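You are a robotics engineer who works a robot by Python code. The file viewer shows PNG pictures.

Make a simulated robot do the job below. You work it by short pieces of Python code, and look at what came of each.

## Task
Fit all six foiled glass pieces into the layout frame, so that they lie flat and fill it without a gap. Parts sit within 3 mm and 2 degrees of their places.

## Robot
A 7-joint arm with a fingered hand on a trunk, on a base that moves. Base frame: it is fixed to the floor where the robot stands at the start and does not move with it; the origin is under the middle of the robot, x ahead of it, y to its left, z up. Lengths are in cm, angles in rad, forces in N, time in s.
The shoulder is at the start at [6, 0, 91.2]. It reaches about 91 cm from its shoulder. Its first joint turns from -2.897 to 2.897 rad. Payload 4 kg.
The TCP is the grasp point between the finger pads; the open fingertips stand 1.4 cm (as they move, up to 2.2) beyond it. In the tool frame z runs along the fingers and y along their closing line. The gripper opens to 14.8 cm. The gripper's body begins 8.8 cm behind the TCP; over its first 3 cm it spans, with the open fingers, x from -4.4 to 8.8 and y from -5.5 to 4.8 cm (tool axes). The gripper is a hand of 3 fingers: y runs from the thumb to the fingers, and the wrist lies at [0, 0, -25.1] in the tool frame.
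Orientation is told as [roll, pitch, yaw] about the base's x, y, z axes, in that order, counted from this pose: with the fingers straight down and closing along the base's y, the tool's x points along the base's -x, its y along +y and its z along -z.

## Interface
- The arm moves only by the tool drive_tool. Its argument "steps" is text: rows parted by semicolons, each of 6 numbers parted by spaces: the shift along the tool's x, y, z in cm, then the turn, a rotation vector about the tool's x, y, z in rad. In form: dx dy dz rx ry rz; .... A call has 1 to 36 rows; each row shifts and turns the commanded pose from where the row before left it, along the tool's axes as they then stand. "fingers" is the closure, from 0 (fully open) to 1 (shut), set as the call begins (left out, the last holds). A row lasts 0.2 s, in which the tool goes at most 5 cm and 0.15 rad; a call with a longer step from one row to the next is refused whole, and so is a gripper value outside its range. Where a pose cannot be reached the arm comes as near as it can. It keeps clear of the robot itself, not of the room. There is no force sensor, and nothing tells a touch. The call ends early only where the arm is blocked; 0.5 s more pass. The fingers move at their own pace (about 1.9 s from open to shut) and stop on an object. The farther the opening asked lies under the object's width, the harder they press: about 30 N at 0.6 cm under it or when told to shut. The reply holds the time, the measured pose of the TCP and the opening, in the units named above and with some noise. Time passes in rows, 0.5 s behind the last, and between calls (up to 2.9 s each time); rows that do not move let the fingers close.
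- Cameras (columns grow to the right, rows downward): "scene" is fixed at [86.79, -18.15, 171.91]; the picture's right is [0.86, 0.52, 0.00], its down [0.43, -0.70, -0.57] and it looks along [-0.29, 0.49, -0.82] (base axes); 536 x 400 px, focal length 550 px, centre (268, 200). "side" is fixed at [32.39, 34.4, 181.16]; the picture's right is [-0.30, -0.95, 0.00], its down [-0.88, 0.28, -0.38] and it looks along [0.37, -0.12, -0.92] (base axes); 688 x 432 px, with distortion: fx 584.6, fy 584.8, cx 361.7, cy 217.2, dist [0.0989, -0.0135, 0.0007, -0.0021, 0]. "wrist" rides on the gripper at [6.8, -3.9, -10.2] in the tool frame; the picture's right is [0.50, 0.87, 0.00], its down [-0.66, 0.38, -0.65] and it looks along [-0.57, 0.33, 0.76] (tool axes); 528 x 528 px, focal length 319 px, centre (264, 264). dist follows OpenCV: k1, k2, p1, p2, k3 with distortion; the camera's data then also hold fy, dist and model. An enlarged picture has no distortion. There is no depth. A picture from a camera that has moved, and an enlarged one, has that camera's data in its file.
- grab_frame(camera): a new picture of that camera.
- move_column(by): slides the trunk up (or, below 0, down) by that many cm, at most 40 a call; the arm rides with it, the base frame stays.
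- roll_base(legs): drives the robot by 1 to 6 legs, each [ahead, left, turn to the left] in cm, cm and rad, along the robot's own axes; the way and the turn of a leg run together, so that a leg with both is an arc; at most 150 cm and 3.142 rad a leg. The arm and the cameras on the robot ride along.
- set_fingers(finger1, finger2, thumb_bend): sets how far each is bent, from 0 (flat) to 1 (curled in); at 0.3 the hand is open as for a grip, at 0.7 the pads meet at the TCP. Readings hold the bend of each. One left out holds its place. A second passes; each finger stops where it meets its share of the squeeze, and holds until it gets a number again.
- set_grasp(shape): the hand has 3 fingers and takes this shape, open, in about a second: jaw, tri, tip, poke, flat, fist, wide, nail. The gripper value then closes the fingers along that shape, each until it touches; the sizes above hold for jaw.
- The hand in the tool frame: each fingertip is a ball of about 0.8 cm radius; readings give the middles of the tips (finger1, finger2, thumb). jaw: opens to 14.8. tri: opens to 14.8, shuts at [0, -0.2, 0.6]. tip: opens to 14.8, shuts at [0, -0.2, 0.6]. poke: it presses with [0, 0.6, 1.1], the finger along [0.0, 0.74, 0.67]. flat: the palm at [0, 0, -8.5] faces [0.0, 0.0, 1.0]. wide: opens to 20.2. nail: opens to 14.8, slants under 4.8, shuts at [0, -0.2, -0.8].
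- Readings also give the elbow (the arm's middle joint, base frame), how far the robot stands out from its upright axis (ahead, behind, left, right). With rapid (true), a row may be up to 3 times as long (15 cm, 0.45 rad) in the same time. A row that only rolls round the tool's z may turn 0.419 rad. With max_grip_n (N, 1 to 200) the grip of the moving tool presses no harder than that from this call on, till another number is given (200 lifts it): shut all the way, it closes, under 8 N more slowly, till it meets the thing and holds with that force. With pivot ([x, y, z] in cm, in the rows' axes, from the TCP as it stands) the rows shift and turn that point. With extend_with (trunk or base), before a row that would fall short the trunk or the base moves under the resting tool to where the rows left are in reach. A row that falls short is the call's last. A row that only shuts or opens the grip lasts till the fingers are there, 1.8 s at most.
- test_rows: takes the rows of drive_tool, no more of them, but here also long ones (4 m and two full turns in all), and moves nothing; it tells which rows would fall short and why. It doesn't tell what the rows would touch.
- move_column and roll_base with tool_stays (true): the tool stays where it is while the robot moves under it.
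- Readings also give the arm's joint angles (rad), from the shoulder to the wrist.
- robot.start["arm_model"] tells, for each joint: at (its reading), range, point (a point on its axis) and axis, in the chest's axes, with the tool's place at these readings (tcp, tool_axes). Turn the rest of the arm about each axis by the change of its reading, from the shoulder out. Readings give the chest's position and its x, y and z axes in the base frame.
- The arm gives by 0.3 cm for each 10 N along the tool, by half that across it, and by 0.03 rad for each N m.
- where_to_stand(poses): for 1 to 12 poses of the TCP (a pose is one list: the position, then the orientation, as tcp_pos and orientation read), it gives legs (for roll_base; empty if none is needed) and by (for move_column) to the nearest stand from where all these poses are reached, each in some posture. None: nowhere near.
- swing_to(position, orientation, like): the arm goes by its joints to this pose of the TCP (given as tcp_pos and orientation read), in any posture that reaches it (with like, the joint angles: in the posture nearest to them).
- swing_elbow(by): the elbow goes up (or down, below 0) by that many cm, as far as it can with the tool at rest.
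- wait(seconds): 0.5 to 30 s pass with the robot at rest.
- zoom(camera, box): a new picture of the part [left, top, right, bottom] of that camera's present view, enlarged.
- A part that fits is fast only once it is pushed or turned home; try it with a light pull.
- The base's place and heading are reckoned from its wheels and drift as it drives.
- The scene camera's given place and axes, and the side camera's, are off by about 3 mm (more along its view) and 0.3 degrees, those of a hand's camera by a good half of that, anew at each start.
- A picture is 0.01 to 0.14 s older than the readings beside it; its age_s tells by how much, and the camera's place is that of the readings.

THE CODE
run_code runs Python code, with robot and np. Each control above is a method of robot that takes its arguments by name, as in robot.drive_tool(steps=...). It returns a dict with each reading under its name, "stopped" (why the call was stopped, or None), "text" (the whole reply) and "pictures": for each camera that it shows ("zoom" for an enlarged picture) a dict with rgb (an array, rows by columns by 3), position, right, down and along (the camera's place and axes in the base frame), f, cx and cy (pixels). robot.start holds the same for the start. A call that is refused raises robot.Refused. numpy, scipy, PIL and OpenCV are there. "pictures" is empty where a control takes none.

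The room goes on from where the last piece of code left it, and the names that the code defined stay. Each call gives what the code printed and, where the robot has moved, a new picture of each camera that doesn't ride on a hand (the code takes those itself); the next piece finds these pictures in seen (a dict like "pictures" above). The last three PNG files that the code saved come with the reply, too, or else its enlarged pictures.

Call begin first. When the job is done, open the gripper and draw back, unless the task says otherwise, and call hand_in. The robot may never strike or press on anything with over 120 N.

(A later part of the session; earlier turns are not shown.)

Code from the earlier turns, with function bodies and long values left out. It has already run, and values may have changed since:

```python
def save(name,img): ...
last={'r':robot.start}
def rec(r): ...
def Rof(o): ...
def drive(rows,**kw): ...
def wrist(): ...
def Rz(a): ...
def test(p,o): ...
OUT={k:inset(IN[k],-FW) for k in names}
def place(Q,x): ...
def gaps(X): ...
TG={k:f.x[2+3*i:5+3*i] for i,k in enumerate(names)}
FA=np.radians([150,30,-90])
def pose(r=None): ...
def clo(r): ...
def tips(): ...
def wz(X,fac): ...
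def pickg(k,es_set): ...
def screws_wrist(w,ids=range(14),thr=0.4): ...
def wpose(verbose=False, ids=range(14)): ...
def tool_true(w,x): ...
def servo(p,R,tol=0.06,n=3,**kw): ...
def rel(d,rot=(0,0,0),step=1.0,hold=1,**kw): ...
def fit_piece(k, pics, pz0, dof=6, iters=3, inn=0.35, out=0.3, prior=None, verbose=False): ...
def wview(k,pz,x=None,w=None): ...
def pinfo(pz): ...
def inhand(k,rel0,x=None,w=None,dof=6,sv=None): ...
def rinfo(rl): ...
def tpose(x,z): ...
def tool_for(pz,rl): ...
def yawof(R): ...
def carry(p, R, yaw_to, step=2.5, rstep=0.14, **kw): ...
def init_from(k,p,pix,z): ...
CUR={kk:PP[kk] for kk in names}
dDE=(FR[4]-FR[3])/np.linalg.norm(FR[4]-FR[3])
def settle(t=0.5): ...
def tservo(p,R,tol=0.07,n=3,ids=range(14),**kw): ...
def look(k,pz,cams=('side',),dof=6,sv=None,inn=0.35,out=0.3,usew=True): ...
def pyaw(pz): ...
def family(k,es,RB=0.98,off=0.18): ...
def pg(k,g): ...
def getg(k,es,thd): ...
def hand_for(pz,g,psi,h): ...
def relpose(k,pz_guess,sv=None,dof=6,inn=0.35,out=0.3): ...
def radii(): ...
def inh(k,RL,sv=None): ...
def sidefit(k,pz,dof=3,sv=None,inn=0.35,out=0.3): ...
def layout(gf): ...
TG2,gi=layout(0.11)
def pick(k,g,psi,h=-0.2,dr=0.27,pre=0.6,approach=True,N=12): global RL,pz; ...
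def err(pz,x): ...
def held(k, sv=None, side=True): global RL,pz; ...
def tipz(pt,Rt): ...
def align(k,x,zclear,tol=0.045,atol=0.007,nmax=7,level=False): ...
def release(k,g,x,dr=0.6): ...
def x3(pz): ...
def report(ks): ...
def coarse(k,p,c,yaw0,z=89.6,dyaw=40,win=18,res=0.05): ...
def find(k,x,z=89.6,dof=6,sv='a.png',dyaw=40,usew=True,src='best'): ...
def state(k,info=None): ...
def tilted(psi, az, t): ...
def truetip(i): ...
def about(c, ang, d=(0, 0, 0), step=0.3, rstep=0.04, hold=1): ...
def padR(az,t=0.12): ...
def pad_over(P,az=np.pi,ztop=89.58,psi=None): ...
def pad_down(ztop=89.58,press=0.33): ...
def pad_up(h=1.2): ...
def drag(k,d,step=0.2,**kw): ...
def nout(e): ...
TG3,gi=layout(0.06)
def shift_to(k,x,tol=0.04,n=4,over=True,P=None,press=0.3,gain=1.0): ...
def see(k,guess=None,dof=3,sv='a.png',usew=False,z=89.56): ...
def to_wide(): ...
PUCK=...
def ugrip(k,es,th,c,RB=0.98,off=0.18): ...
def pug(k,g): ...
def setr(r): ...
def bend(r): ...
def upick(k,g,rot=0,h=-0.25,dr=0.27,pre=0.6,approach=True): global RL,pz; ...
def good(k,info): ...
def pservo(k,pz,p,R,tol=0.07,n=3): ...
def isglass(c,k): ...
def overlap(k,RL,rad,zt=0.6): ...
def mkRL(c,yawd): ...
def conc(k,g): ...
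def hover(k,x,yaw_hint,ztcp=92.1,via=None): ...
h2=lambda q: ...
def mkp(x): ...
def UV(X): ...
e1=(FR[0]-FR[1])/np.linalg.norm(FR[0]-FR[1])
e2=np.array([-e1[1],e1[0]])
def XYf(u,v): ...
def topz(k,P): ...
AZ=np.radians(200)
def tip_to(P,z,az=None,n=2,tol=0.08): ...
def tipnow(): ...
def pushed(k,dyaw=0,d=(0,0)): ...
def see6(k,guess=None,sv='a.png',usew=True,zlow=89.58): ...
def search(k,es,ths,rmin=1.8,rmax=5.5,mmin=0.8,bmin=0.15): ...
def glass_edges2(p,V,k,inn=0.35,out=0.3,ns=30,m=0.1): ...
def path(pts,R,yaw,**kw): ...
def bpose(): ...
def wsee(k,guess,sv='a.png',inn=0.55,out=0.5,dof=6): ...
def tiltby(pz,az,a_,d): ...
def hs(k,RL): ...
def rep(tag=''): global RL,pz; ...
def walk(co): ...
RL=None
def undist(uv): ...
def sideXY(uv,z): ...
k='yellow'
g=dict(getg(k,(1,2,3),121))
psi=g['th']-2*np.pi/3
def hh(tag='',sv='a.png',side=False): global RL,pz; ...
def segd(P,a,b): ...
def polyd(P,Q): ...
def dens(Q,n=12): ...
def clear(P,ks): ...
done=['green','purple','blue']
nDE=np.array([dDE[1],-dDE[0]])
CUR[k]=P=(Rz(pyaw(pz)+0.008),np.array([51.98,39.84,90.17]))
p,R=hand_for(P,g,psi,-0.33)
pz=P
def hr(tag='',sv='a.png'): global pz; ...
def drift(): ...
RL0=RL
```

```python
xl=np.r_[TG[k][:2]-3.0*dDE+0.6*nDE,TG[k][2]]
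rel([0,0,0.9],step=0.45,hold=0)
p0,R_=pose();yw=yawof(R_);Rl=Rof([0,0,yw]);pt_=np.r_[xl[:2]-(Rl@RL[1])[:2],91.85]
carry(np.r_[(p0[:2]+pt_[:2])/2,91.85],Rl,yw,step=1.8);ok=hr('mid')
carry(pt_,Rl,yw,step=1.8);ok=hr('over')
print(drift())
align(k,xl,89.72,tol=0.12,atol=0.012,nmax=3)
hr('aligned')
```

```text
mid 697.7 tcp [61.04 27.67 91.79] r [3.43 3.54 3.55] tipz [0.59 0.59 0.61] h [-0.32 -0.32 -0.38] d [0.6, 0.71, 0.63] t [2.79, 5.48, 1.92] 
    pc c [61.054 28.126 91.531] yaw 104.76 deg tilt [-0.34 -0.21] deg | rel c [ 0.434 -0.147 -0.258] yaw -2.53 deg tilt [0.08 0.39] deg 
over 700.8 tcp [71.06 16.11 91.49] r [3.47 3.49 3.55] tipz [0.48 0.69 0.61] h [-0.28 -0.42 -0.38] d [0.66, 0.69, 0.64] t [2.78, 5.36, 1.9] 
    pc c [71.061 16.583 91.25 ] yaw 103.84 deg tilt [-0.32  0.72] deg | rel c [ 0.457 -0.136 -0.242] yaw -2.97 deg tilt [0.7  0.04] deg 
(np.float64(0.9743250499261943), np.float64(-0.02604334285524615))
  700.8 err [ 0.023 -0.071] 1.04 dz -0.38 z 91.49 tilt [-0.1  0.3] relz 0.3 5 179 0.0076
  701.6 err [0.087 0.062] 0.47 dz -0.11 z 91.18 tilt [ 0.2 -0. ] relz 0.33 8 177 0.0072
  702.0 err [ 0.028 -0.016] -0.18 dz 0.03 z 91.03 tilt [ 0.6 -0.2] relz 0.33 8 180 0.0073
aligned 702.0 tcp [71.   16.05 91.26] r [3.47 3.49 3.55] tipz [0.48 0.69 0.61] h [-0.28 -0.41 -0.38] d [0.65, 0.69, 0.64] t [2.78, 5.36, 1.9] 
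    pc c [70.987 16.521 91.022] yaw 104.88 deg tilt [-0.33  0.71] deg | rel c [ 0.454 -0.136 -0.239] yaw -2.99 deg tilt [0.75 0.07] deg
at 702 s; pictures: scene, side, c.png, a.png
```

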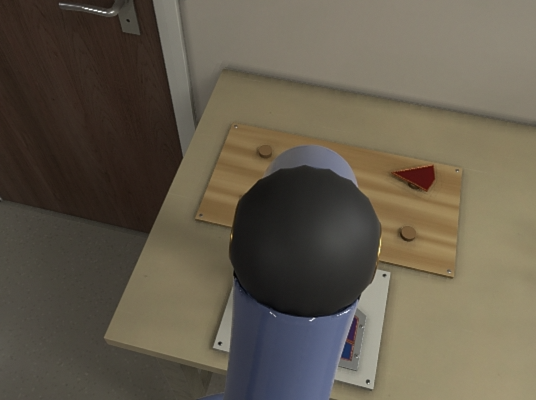

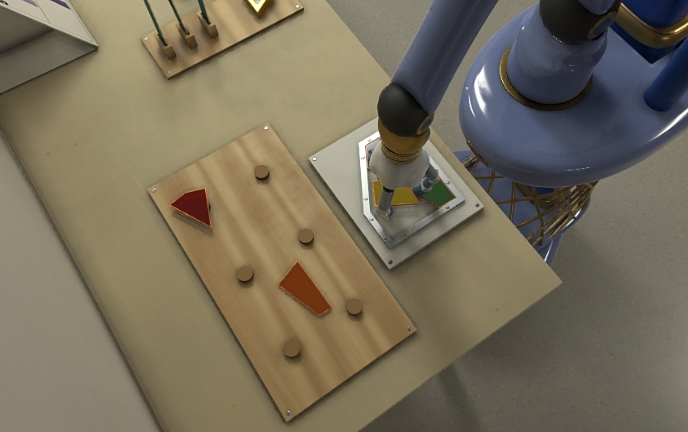

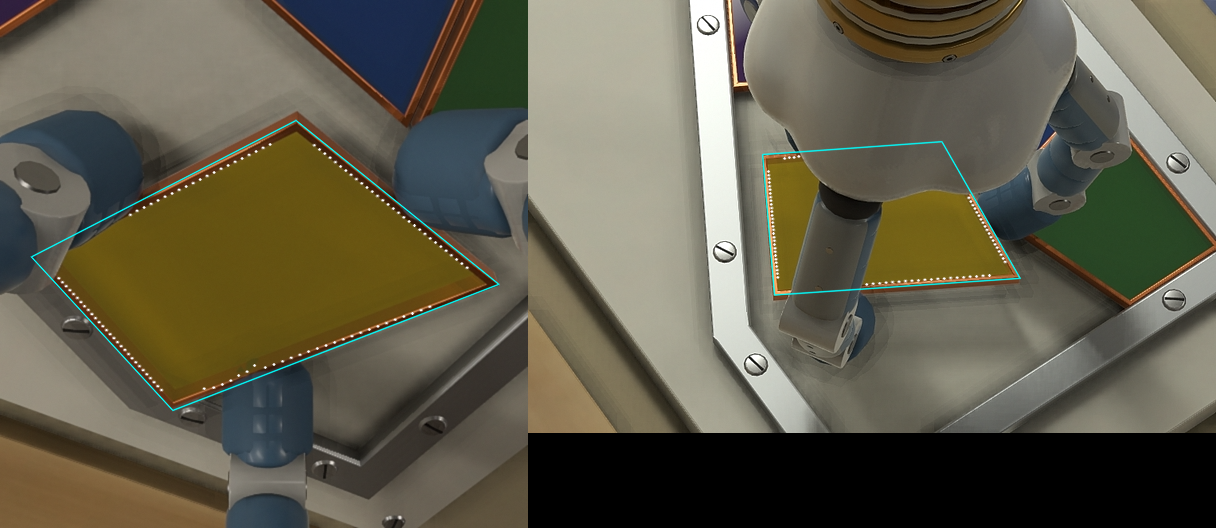

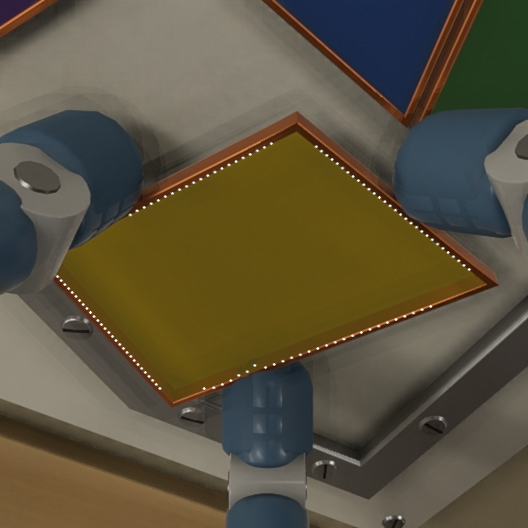

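```python
rel([0,0,-0.15],step=0.08,hold=0);hr('low',None)
drive([[0]*6]*3,fingers=clo(4.2),max_grip_n=2)
rel([0,0,2.5],step=0.7)
pz,info=find(k,xl,89.56,dyaw=15);state(k,info);print('off aim',-err(pz,xl)[:2],np.degrees(-err(pz,xl)[2]))
```

```text
low 702.7 tcp [70.79 16.17 91.12] r [3.47 3.49 3.55] tipz [0.48 0.69 0.61] h [-0.28 -0.41 -0.38] d [0.66, 0.69, 0.64] t [2.78, 5.36, 1.9] 
    pc c [70.775 16.644 90.88 ] yaw 104.82 deg tilt [-0.34  0.79] deg | rel c [ 0.456 -0.136 -0.24 ] yaw -3.00 deg tilt [0.75 0.06] deg 
yellow c [70.836 16.754 89.6  ] yaw 106.25 deg tilt [ 0.98 -0.93] deg | off nominal [-3.125  0.323] (3.14) 1.19 deg | z [89.69 89.59 89.52 89.6 ] {'n': [[27, 14, 30, 18], [29, 29, 30, 30]], 'med': 0.0071, 'cover': [0.59, 0.98]}
off aim [-0.069  0.183] 1.1906061709498337
at 706 s; pictures: scene, side, a.png
```

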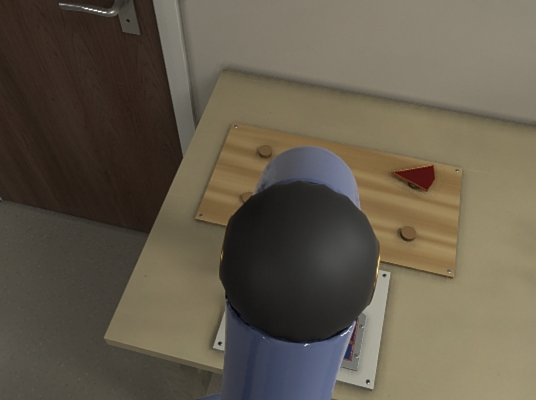

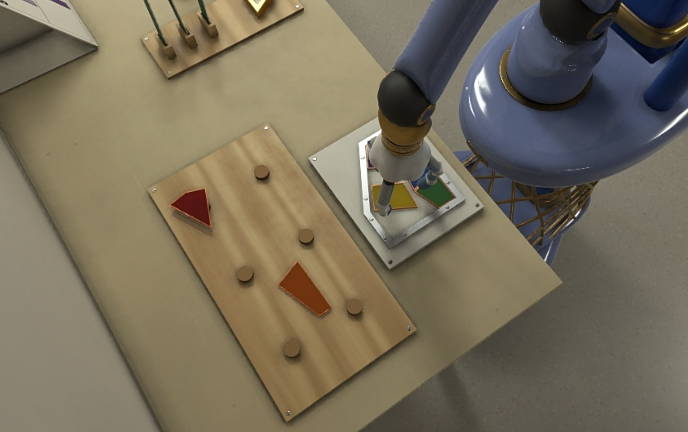

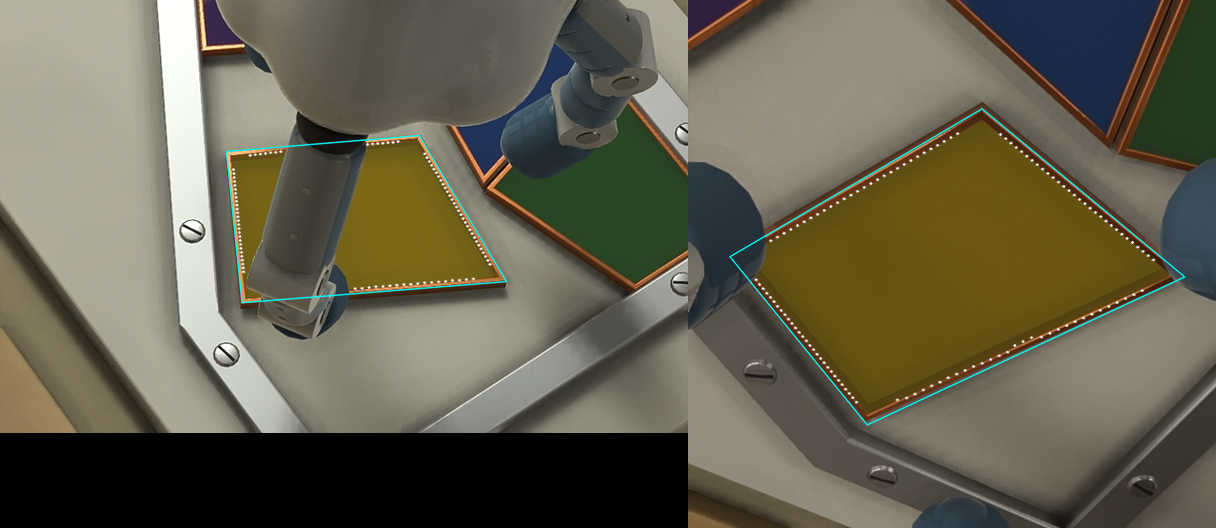

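```python
rel([0,0,3.0],step=1.5,max_grip_n=12);to_wide()
for q in ('yellow','red','orange'): print(q,TG[q].round(3),TG2[q].round(3),TG3[q].round(3))
Pp=CUR[k][1][:2]-1.0*dDE
pad_over(Pp,az=AZ);see(k);pad_down(press=0.3);see(k)
e=err(CUR[k],TG[k])[:2];d_=e-0.6*dDE+0.15*nDE
drag(k,d_,step=0.3)
report(done+['yellow'])
```

```text
yellow [73.961 16.431  1.834] [73.972 16.476  1.834] [73.991 16.521  1.835]
red [69.659 18.008  1.407] [69.633 18.052  1.406] [69.617 18.105  1.407]
orange [66.864 14.998  4.734] [66.816 15.02   4.734] [66.754 15.05   4.734]
yellow c [70.869 16.761 89.56 ] yaw 106.22 deg tilt [0. 0.] deg | off nominal [-3.092  0.33 ] (3.11) 1.15 deg | z [89.56 89.56 89.56 89.56] {'n': [[30, 16, 30, 30]], 'med': 0.0045}
  pad at [69.82 17.04 90.25] 6
yellow c [70.861 16.76  89.56 ] yaw 106.23 deg tilt [0. 0.] deg | off nominal [-3.1    0.329] (3.12) 1.16 deg | z [89.56 89.56 89.56 89.56] {'n': [[30, 16, 30, 25]], 'med': 0.0043}
yellow c [73.205 16.502 89.56 ] yaw 105.89 deg tilt [0. 0.] deg | off nominal [-0.756  0.071] (0.76) 0.83 deg | z [89.56 89.56 89.56 89.56] {'n': [[30, 16, 30, 30]], 'med': 0.0045}
   (('blue', 'F0'), array([0.068, 0.054]))
   (('green', 'F0'), array([0.05 , 0.047]))
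   (('green', 'F1'), array([0.067, 0.065]))
   (('yellow', 'F3'), array([0.308, 0.236]))
   (('purple', 'F3'), array([0.092, 0.113]))
   (('purple', 'F4'), array([0.06 , 0.083]))
   (('blue', 'F4'), array([0.097, 0.091]))
   (('yellow', 'purple'), array([0.911, 0.821]))
   (('yellow', 'blue'), array([0.347, 0.28 ]))
   (('purple', 'blue'), array([0.149, 0.182]))
   (('blue', 'green'), array([0.187, 0.189]))
at 719 s; pictures: scene, side, a.png
```

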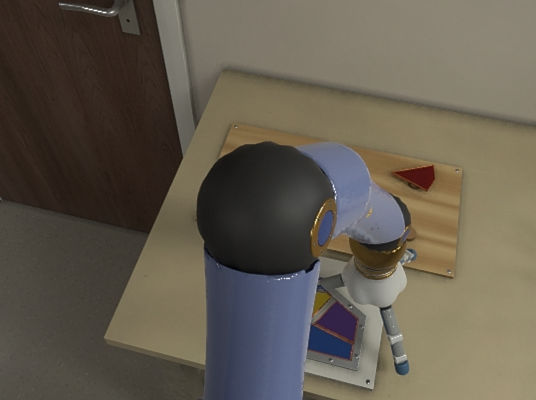

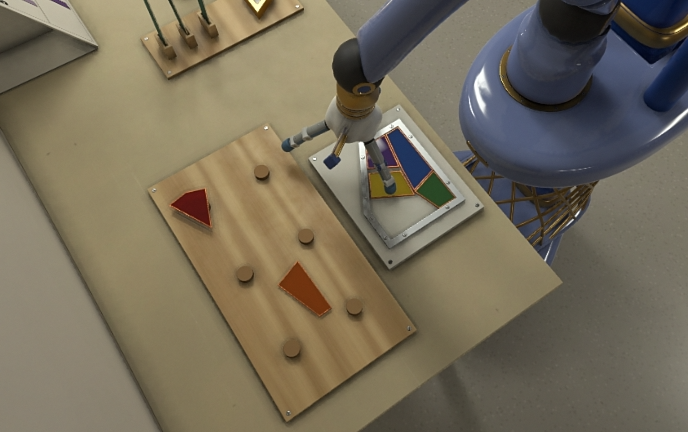

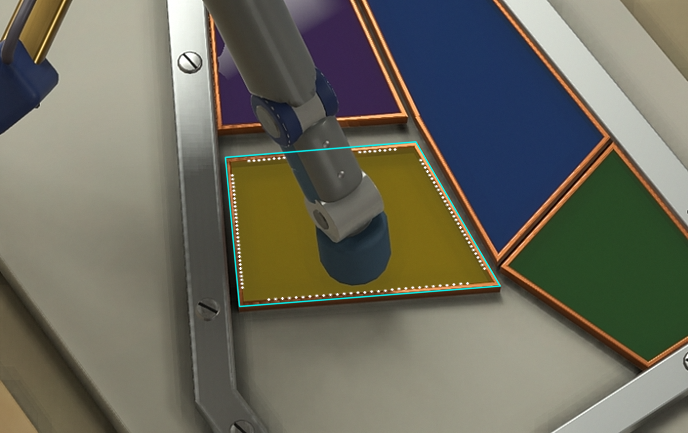

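```python
drag(k,-0.36*nDE+0.15*dDE,step=0.12)
print([x_ for x_ in sum(gaps({q:x3(CUR[q]) for q in done+['yellow']}),[]) if 'yellow' in x_[0]])
aim=TG3[k]+np.r_[0.03*dDE,0]
shift_to(k,aim,tol=0.035,n=3,over=False)
print([x_ for x_ in sum(gaps({q:x3(CUR[q]) for q in done+['yellow']}),[]) if 'yellow' in x_[0]])
```

```text
yellow c [73.401 16.645 89.56 ] yaw 105.84 deg tilt [0. 0.] deg | off nominal [-0.56   0.214] (0.60) 0.78 deg | z [89.56 89.56 89.56 89.56] {'n': [[30, 16, 30, 30]], 'med': 0.0045}
[(('yellow', 'F3'), array([0.12 , 0.051])), (('yellow', 'purple'), array([0.751, 0.666])), (('yellow', 'blue'), array([0.46 , 0.398]))]
yellow c [73.883 16.506 89.56 ] yaw 105.44 deg tilt [0. 0.] deg | off nominal [-0.078  0.075] (0.11) 0.38 deg | z [89.56 89.56 89.56 89.56] {'n': [[30, 16, 30, 30]], 'med': 0.0038}
yellow c [74.006 16.468 89.56 ] yaw 105.48 deg tilt [0. 0.] deg | off nominal [0.045 0.037] (0.06) 0.41 deg | z [89.56 89.56 89.56 89.56] {'n': [[30, 8, 30, 30]], 'med': 0.0039}
yellow c [74.086 16.49  89.56 ] yaw 105.49 deg tilt [0. 0.] deg | off nominal [0.125 0.059] (0.14) 0.43 deg | z [89.56 89.56 89.56 89.56] {'n': [[30, 8, 30, 30]], 'med': 0.0039}
[(('yellow', 'F3'), array([0.092, 0.053])), (('yellow', 'purple'), array([ 0.028, -0.023])), (('yellow', 'blue'), array([0.201, 0.171]))]
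at 722 s; pictures: scene, side, a.png
```

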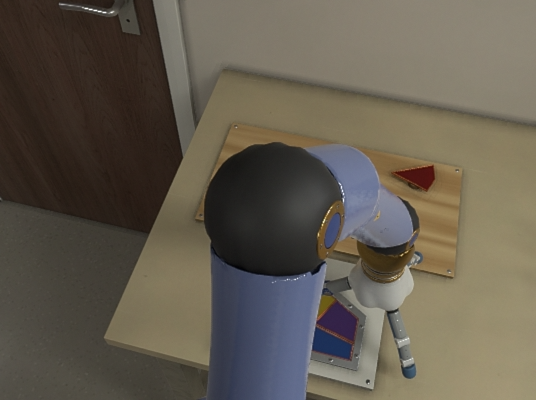

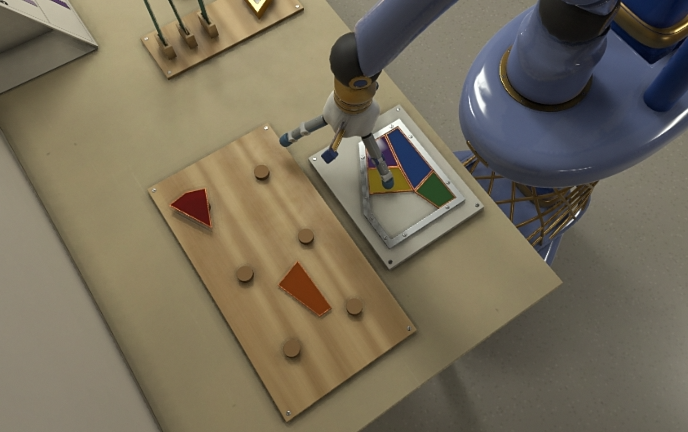

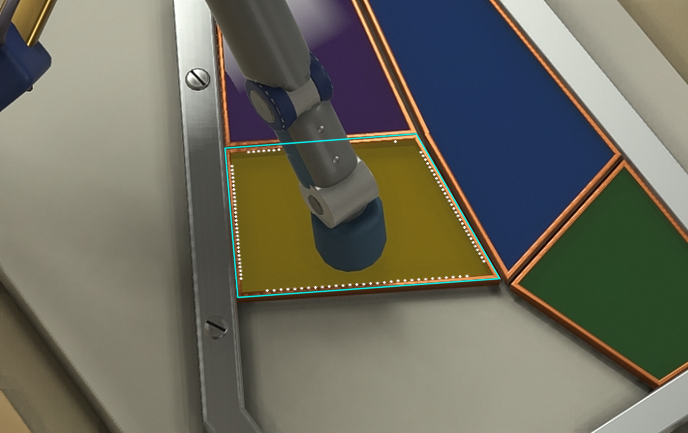

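```python
pad_up(1.5);see(k)
rel([0,0,5.0],step=1.5)
done=['green','purple','blue','yellow']
k='red';g=dict(getg(k,(0,1,2),119));g['es']=[1,2,0];psi=g['th']-2*np.pi/3
best=[]
for du in np.arange(-3.5,0.1,0.2):
    for dv in np.arange(-3.0,0.6,0.2):
        x=np.r_[TG[k][:2]+du*e1+dv*e2,TG[k][2]]
        B_=g['c']+(g['r']+0.4)*np.c_[np.cos(g['th']+FA),np.sin(g['th']+FA)]
        best.append((round(clear(dens(place(OUT[k],x),5),done).min(),2),round(du,1),round(dv,1),clear(place(B_,x),done).round(2).tolist()))
best.sort(reverse=True)
for b in best[:10]: print(b)
print(pose()[0],last['r']['joint angles'])
```

```text
yellow c [74.091 16.492 89.56 ] yaw 105.44 deg tilt [0. 0.] deg | off nominal [0.13  0.061] (0.14) 0.38 deg | z [89.56 89.56 89.56 89.56] {'n': [[30, 7, 30, 30]], 'med': 0.0045}
(np.float64(0.41), np.float64(-2.1), np.float64(-0.4), [0.57, 0.58, -0.64])
(np.float64(0.36), np.float64(-1.3), np.float64(-0.2), [-0.02, 1.38, -0.84])
(np.float64(0.36), np.float64(-1.5), np.float64(-0.2), [0.15, 1.18, -0.84])
(np.float64(0.36), np.float64(-1.7), np.float64(-0.2), [0.33, 0.98, -0.84])
(np.float64(0.36), np.float64(-1.9), np.float64(-0.2), [0.5, 0.78, -0.84])
(np.float64(0.36), np.float64(-2.1), np.float64(-0.2), [0.67, 0.58, -0.84])
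(np.float64(0.35), np.float64(-1.9), np.float64(-0.4), [0.4, 0.78, -0.64])
(np.float64(0.3), np.float64(-1.1), np.float64(-0.2), [-0.2, 1.58, -0.84])
(np.float64(0.29), np.float64(-1.7), np.float64(-0.4), [0.23, 0.98, -0.64])
(np.float64(0.27), np.float64(-2.3), np.float64(-0.2), [0.85, 0.38, -0.84])
[83.583 20.649 96.561] [-0.365, 0.283, -0.656, 2.176, 0.091, 0.707, 1.182]
at 726 s; pictures: scene, side, a.png
```

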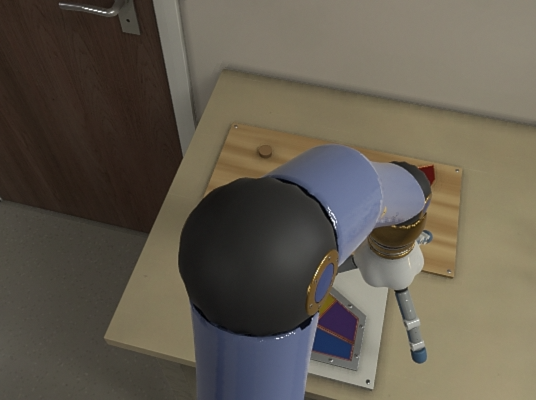

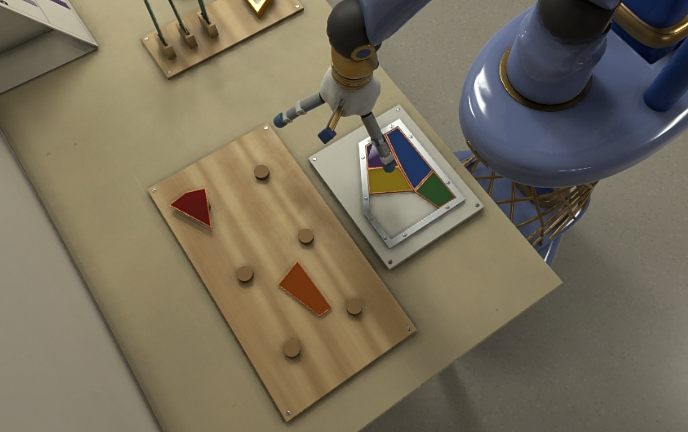

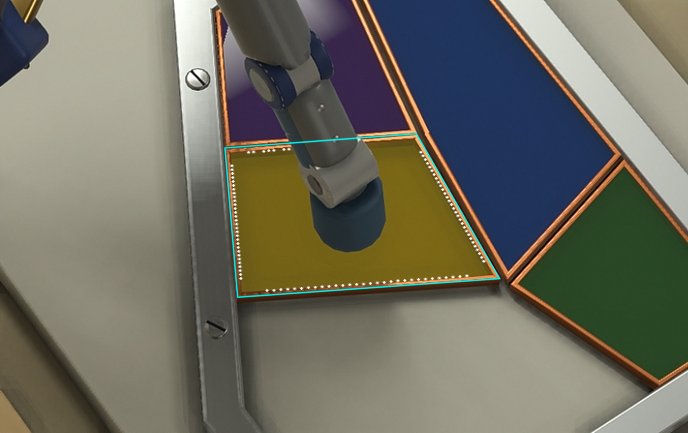

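```python
rel([0,0,2.0],step=1.5)
rec(robot.set_grasp(shape='nail'))
P=CUR[k];p,R=hand_for(P,g,psi,0.0);print(p,test(np.r_[p[:2],90],[0,0,psi]) if False else '')
carry(np.r_[p[:2],98.5],R,psi,fingers=0.55,max_grip_n=12)
carry(np.r_[p[:2],93.2],R,psi,step=1.2)
pz=wsee(k,CUR[k]);print(last['r']['joint angles'],last['r']['fingertips'])
save('b.png',wrist()['rgb'])
```

```text
[79.694 49.157 90.789] 
red c [79.116 49.036 90.153] yaw -0.00 deg tilt [-1.27 -0.04] deg {'n': [[30, 30, 30, 30]], 'med': 0.0011} z [90.21 90.04 90.19 90.22] to puck [-0.2  -1.16] tool [79.64 49.16 93.16]
[0.178, 1.189, -0.218, 0.567, 0.208, 1.393, 0.016] [[3.6, 2.09, 0.28], [-3.51, 2.02, 0.37], [-0.01, -4.13, 0.3]]
at 733 s; pictures: scene, side, a.png, b.png
```

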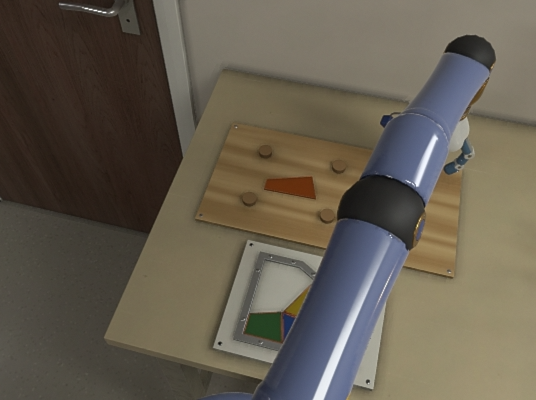

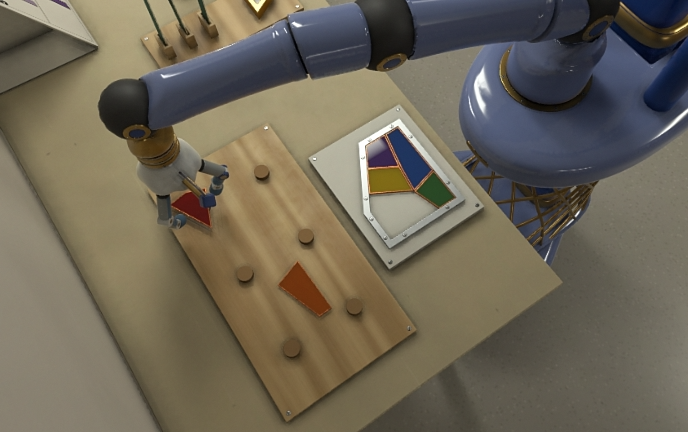

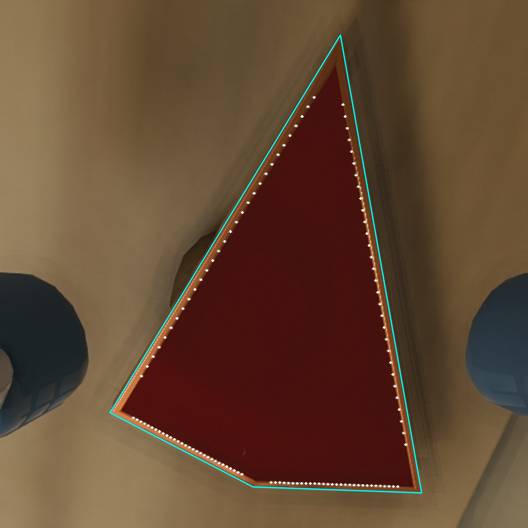

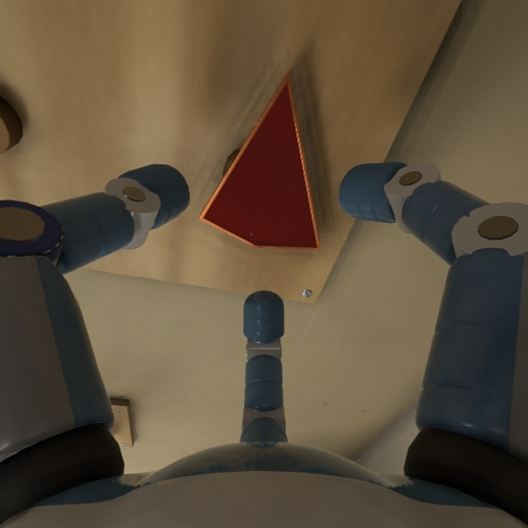

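```python
CUR[k]=P=(Rz(0.0),np.array([79.117,49.03,90.17]));p,R=hand_for(P,g,psi,0.0)
ps=np.r_[p[:2]+[-0.15,-0.85],0]
print(pservo(k,P,ps+[0,0,91.9],R,n=3,tol=0.1));rel([0,0,-1.1],step=0.4)
print(pservo(k,P,ps+[0,0,90.3],R,n=3,tol=0.1));pz=P;hh('ready')
rel([-0.12,-0.7,0],step=0.14,hold=0);pz=(pz[0],pz[1]+[0,-0.25,0]);hh('push1','b.png')
rel([-0.08,-0.5,0],step=0.14,hold=0);pz=(pz[0],pz[1]+[0,-0.45,0]);hh('push2');print(PUCK[k]-pz[1][:2])
```

```text
(array([-0.057,  0.047, -0.04 ]), {'n': [[30, 30, 30, 29]], 'med': 0.0024})
(array([ 0.025,  0.005, -0.031]), {'n': [[30, 30, 30, 27]], 'med': 0.0029})
ready 736.6 tcp [79.54 48.35 90.33] r [4.16 4.05 4.13] tipz [0.28 0.37 0.3 ] h [-0.11 -0.25 -0.18] d [1.21, 1.15, 2.6] t [3.52, 3.64, 2.09] 
    pc c [79.099 49.081 90.185] yaw 0.02 deg tilt [-0.78  0.08] deg | rel c [-0.454  0.721 -0.145] yaw 1.15 deg tilt [-0.47  0.19] deg 
push1 738.1 tcp [79.35 47.63 90.41] r [4.16 4.05 4.13] tipz [0.28 0.37 0.3 ] h [-0.13 -0.19 -0.17] d [0.87, 0.67, 3.29] t [2.95, 4.21, 2.28] 
    pc c [79.097 49.036 90.255] yaw 0.69 deg tilt [0.03 0.28] deg | rel c [-0.278  1.397 -0.16 ] yaw 1.76 deg tilt [0.24 0.33] deg 
push2 739.1 tcp [79.32 47.12 90.25] r [4.16 4.05 4.13] tipz [0.28 0.37 0.3 ] h [-0.17 -0.21 -0.22] d [0.88, 0.18, 3.74] t [2.95, 4.98, 3.1] 
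    pc c [79.143 48.956 90.114] yaw 8.17 deg tilt [0.17 0.51] deg | rel c [-0.213  1.831 -0.131] yaw 9.22 deg tilt [0.4  0.53] deg 
[-0.226 -1.079]
at 739 s; pictures: scene, side, b.png, a.png
```

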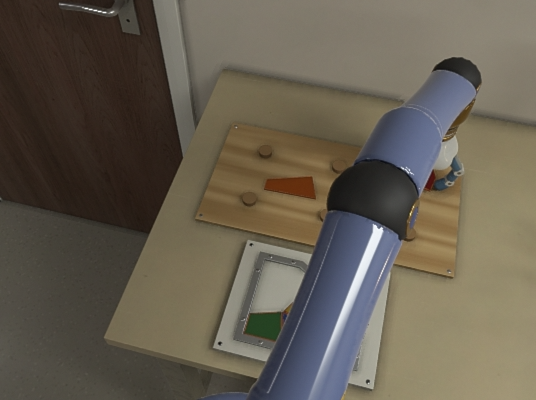

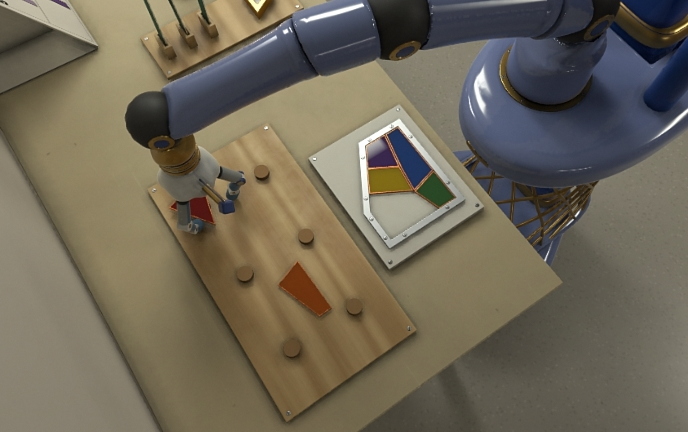

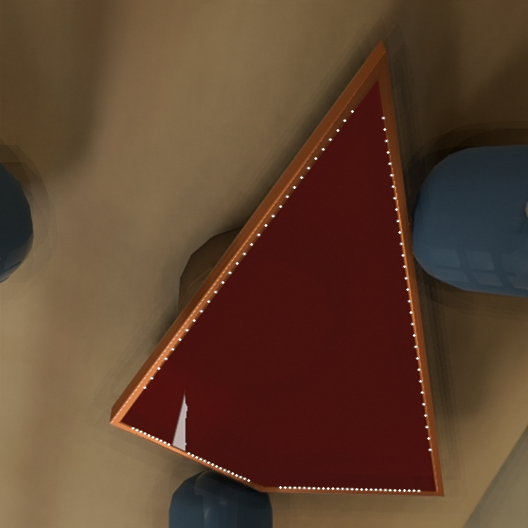

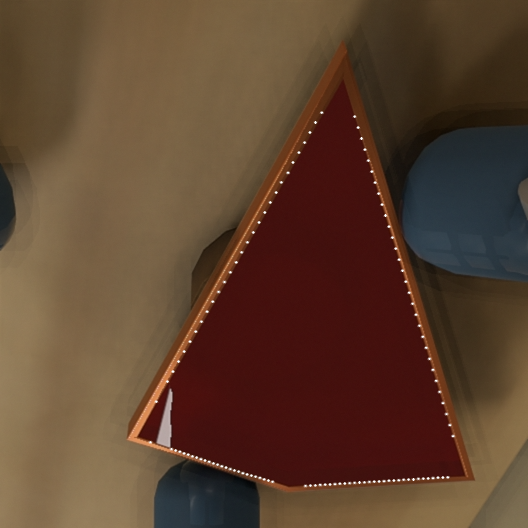

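```python
rel([0.05,0.6,0],step=0.2,hold=0);rel([0,0,1.8],step=0.5);hh('clear')
g=dict(getg(k,(0,1,2),124));g['es']=[1,2,0];psi=g['th']-2*np.pi/3
pz=wsee(k,pz,sv=None)
CUR[k]=P=(Rz(pyaw(pz)),np.r_[pz[1][:2],90.17]);p,R=hand_for(P,g,psi,0.0)
carry(np.r_[p[:2],91.9],R,psi+pyaw(P),fingers=0.595,step=1.0)
print(pservo(k,P,np.r_[p[:2],91.3],R,n=3,tol=0.08));rel([0,0,-1.1],step=0.35)
print(pservo(k,P,np.r_[p[:2],89.72],R,n=4,tol=0.07));pz=P;hh('ready')
save('b.png',wrist()['rgb'])
```

```text
clear 741.4 tcp [79.4  47.85 92.11] r [4.16 4.05 4.13] tipz [0.28 0.37 0.3 ] h [1.69 1.58 1.63] d [1.29, 0.53, 3.09] t [3.45, 4.44, 3.08] 
    pc c [79.25  49.025 90.152] yaw 8.19 deg tilt [-0.45  0.28] deg | rel c [-0.183  1.175 -1.958] yaw 9.26 deg tilt [-0.17  0.27] deg 
red c [79.268 49.007 90.157] yaw 8.18 deg tilt [-0.35  0.32] deg {'n': [[30, 30, 30, 30]], 'med': 0.0015} z [90.19 90.14 90.14 90.17] to puck [-0.35 -1.13] tool [79.42 47.83 92.11]
(array([ 0.019,  0.033, -0.005]), {'n': [[27, 30, 30, 26]], 'med': 0.0046})
(array([-0.022, -0.016, -0.006]), {'n': [[21, 30, 30, 24]], 'med': 0.0037})
ready 745.5 tcp [79.65 49.17 89.65] r [3.77 3.81 3.75] tipz [-0.1  -0.09 -0.03] h [-0.39 -0.34 -0.49] d [1.24, 1.35, 1.29] t [3.79, 2.59, 1.73] 
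    pc c [79.151 48.943 90.134] yaw 8.09 deg tilt [0.33 0.32] deg | rel c [-0.532 -0.112  0.487] yaw -4.27 deg tilt [0.48 0.57] deg
at 746 s; pictures: scene, side, a.png, b.png
```

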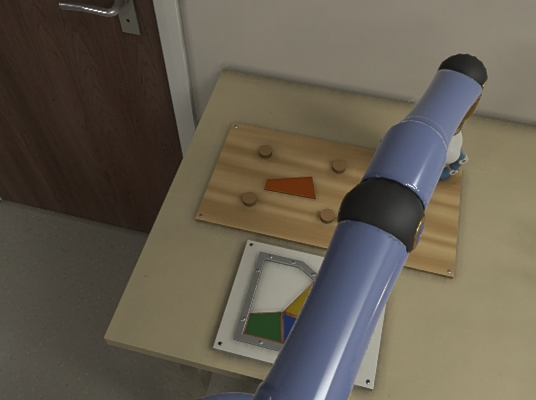

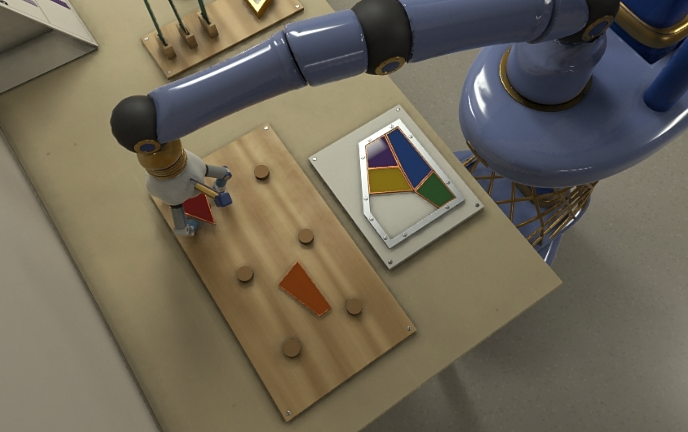

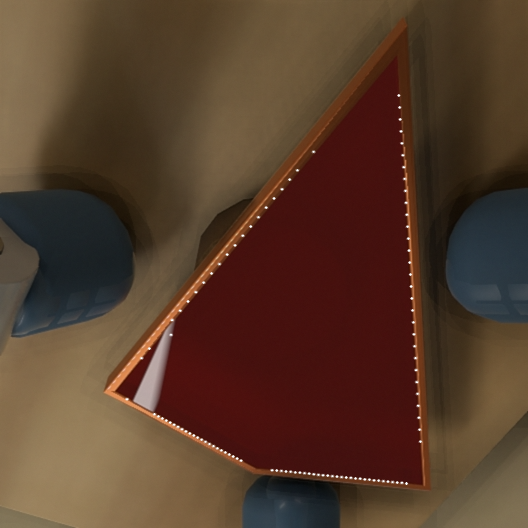

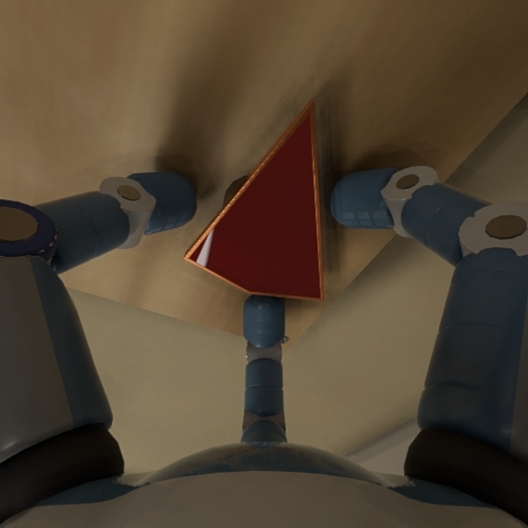

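```python
drive([[0]*6]*3,fingers=0.85,max_grip_n=4);hh('shut','b.png')
drive([[0]*6]*1);hh('shut2','b.png')
RL0=RL
if max(abs(np.degrees(pz[0][:2,2])))<8:
    rel([0,0,0.45],step=0.2,hold=0);hr('lift')
    print(drift())
```

```text
shut 747.0 tcp [79.65 49.18 89.63] r [2.63 2.66 3.08] tipz [-0.91 -0.95 -0.68] h [ 0.73  0.83 -0.93] d [0.34, 0.27, 0.33] t [4.84, 3.11, 2.37] 
    pc c [79.188 48.685 90.349] yaw 18.06 deg tilt [-3.65 18.3 ] deg | rel c [-0.558 -0.384  0.719] yaw 5.75 deg tilt [ 0.36 18.97] deg 
shut2 747.3 tcp [79.66 49.18 89.64] r [2.63 2.66 3.08] tipz [-0.91 -0.9  -0.68] h [ 0.73  0.76 -0.96] d [0.35, 0.32, 0.27] t [4.9, 3.19, 2.37] 
    pc c [79.188 48.637 90.388] yaw 18.38 deg tilt [-3.73 18.79] deg | rel c [-0.579 -0.429  0.748] yaw 6.08 deg tilt [ 0.38 19.48] deg
at 747 s; pictures: scene, side, b.png
```

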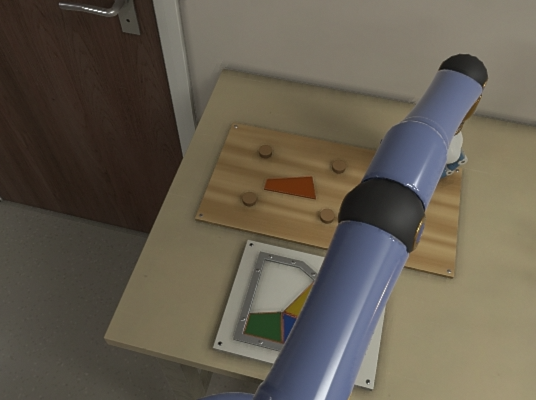

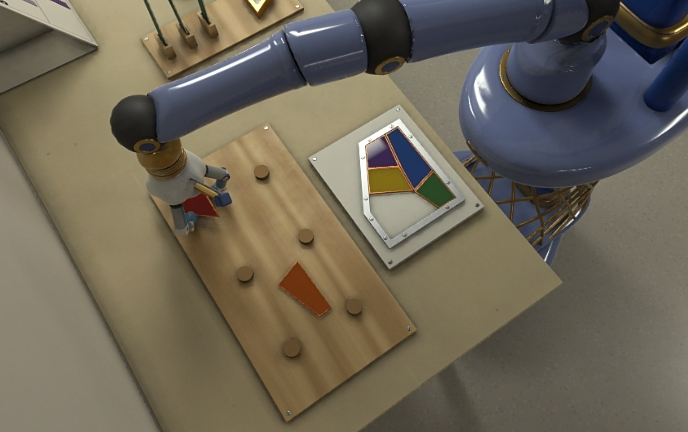

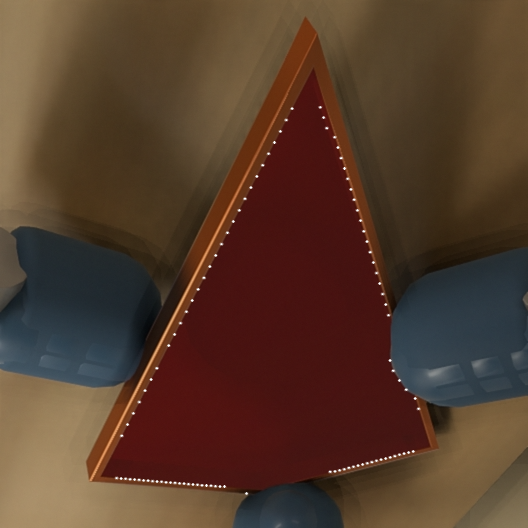

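```python
drive([[0]*6]*3,fingers=0.66,max_grip_n=2);hh('open1','b.png')
drive([[0]*6]*3,fingers=0.6,max_grip_n=2)
save('c.png',wrist()['rgb'])
pz,info=find(k,np.r_[79.2,48.5,np.radians(17)],90.17,dyaw=15);print(pinfo(pz),info);hh('open2');print(PUCK[k]-pz[1][:2])
```

```text
open1 748.8 tcp [79.65 49.17 89.63] r [3.26 3.2  3.23] tipz [-0.78 -0.77 -0.65] h [ 0.35  0.39 -0.08] d [0.99, 0.9, 0.71] t [5.01, 3.39, 2.43] 
    pc c [79.132 48.695 90.169] yaw 21.40 deg tilt [-0.2   3.66] deg | rel c [-0.606 -0.349  0.542] yaw 9.09 deg tilt [0.6  3.93] deg 
c [79.115 48.646 90.242] yaw 21.29 deg tilt [1.57 1.45] deg {'n': [[24, 24, 0, 0], [24, 30, 30, 26]], 'med': 0.004, 'cover': [0.66, 0.88]}
open2 749.9 tcp [79.65 49.17 89.63] r [3.7  3.77 3.73] tipz [-0.14 -0.15 -0.23] h [-0.28 -0.33 -0.26] d [1.46, 1.5, 1.18] t [5.03, 3.28, 2.52] 
    pc c [79.148 48.678 90.084] yaw 21.53 deg tilt [-0.59 -0.07] deg | rel c [-0.595 -0.369  0.458] yaw 9.24 deg tilt [-0.58  0.37] deg 
[-0.23  -0.801]
at 750 s; pictures: scene, side, b.png, c.png, a.png
```

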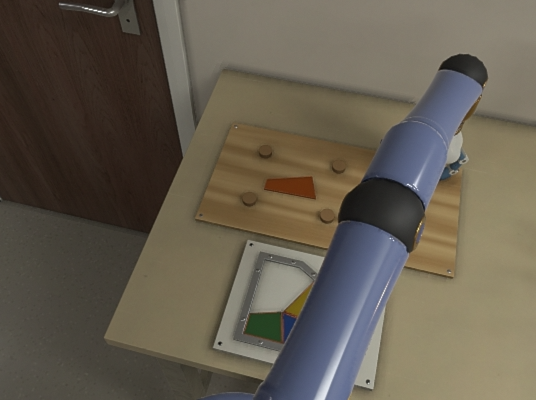

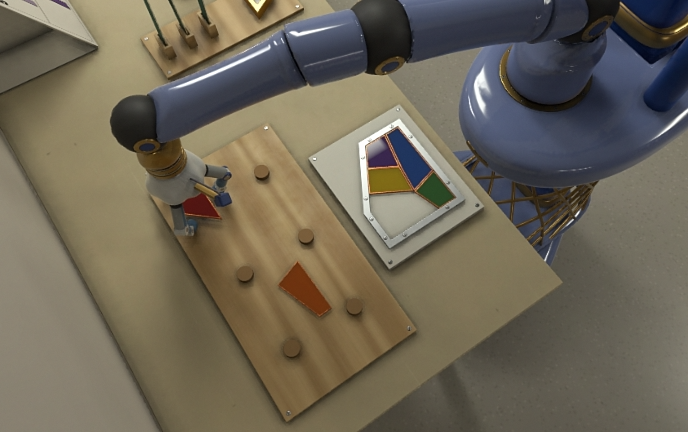

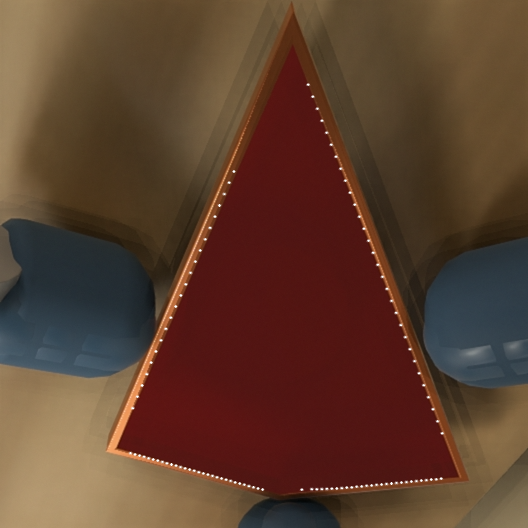

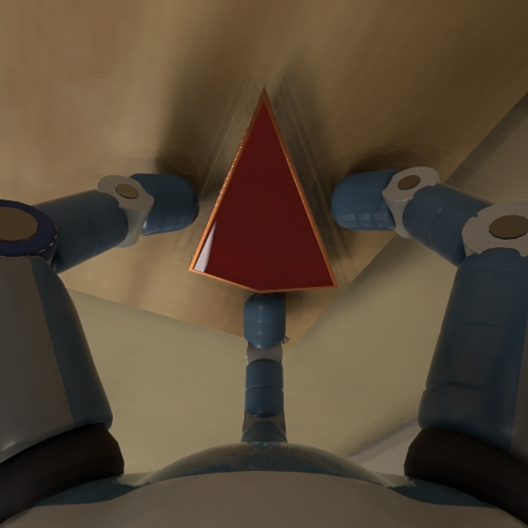

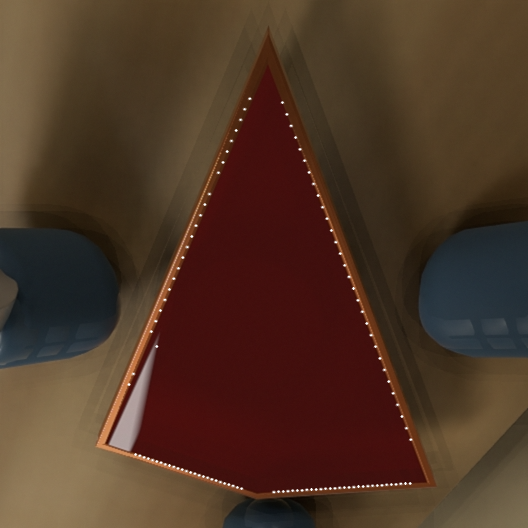

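```python
rel([0,0,3.6],step=0.7,max_grip_n=12)
rec(robot.set_grasp(shape='jaw'))
g=dict(getg(k,(0,1,2),118));g['es']=[1,2,0];psi=g['th']-2*np.pi/3
drive([[0]*6]*2,fingers=clo(g['r']+0.7))
pz=wsee(k,pz,sv=None)
CUR[k]=P=(Rz(pyaw(pz)),np.r_[pz[1][:2],90.17]);p,R=hand_for(P,g,psi,-0.3)
carry(p+[0,0,2.2],R,psi+pyaw(P),step=1.0)
print(pservo(k,P,p+[0,0,1.8],R,n=2,tol=0.1));rel([0,0,-1.7],step=0.45)
print(pservo(k,P,p,R,n=4,tol=0.06));pz=P;hh('ready')
drive([[0]*6]*3,fingers=clo(g['r']-0.7),max_grip_n=2.5);hh('shut')
drive([[0]*6]*1);hh('shut2','b.png')
```

```text
red c [79.206 48.74  90.298] yaw 21.30 deg tilt [0.75 1.11] deg {'n': [[28, 30, 30, 28]], 'med': 0.0016} z [90.28 90.42 90.22 90.23] to puck [-0.29 -0.86] tool [79.72 49.24 93.29]
(array([ 0.012, -0.01 , -0.061]), {'n': [[26, 30, 30, 30]], 'med': 0.0055})
(array([-0.058,  0.004,  0.009]), {'n': [[18, 30, 30, 30]], 'med': 0.0037})
ready 759.7 tcp [79.57 49.08 90.45] r [3.86 3.91 3.94] tipz [0.61 0.6  0.52] h [-0.34 -0.31 -0.28] d [1.53, 1.5, 1.52] t [4.41, 2.9, 2.2] 
    pc c [79.12  48.733 90.192] yaw 21.55 deg tilt [0.53 0.64] deg | rel c [-0.535 -0.177 -0.266] yaw 2.00 deg tilt [0.21 0.37] deg 
shut 761.0 tcp [79.58 49.06 90.43] r [2.97 2.94 2.95] tipz [0.51 0.65 0.53] h [-0.4  -0.47 -0.36] d [0.59, 0.64, 0.5] t [4.69, 3.12, 2.16] 
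    pc c [79.046 48.645 90.289] yaw 22.59 deg tilt [1.27 0.17] deg | rel c [-0.638 -0.218 -0.146] yaw 3.05 deg tilt [ 0.73 -0.34] deg 
shut2 761.3 tcp [79.58 49.06 90.43] r [2.97 2.94 3.02] tipz [0.51 0.65 0.63] h [-0.38 -0.48 -0.44] d [0.6, 0.65, 0.56] t [4.69, 3.11, 2.08] 
    pc c [79.042 48.636 90.273] yaw 22.50 deg tilt [ 1.04 -0.04] deg | rel c [-0.644 -0.225 -0.163] yaw 2.96 deg tilt [ 0.45 -0.46] deg
at 761 s; pictures: scene, side, a.png, b.png
```

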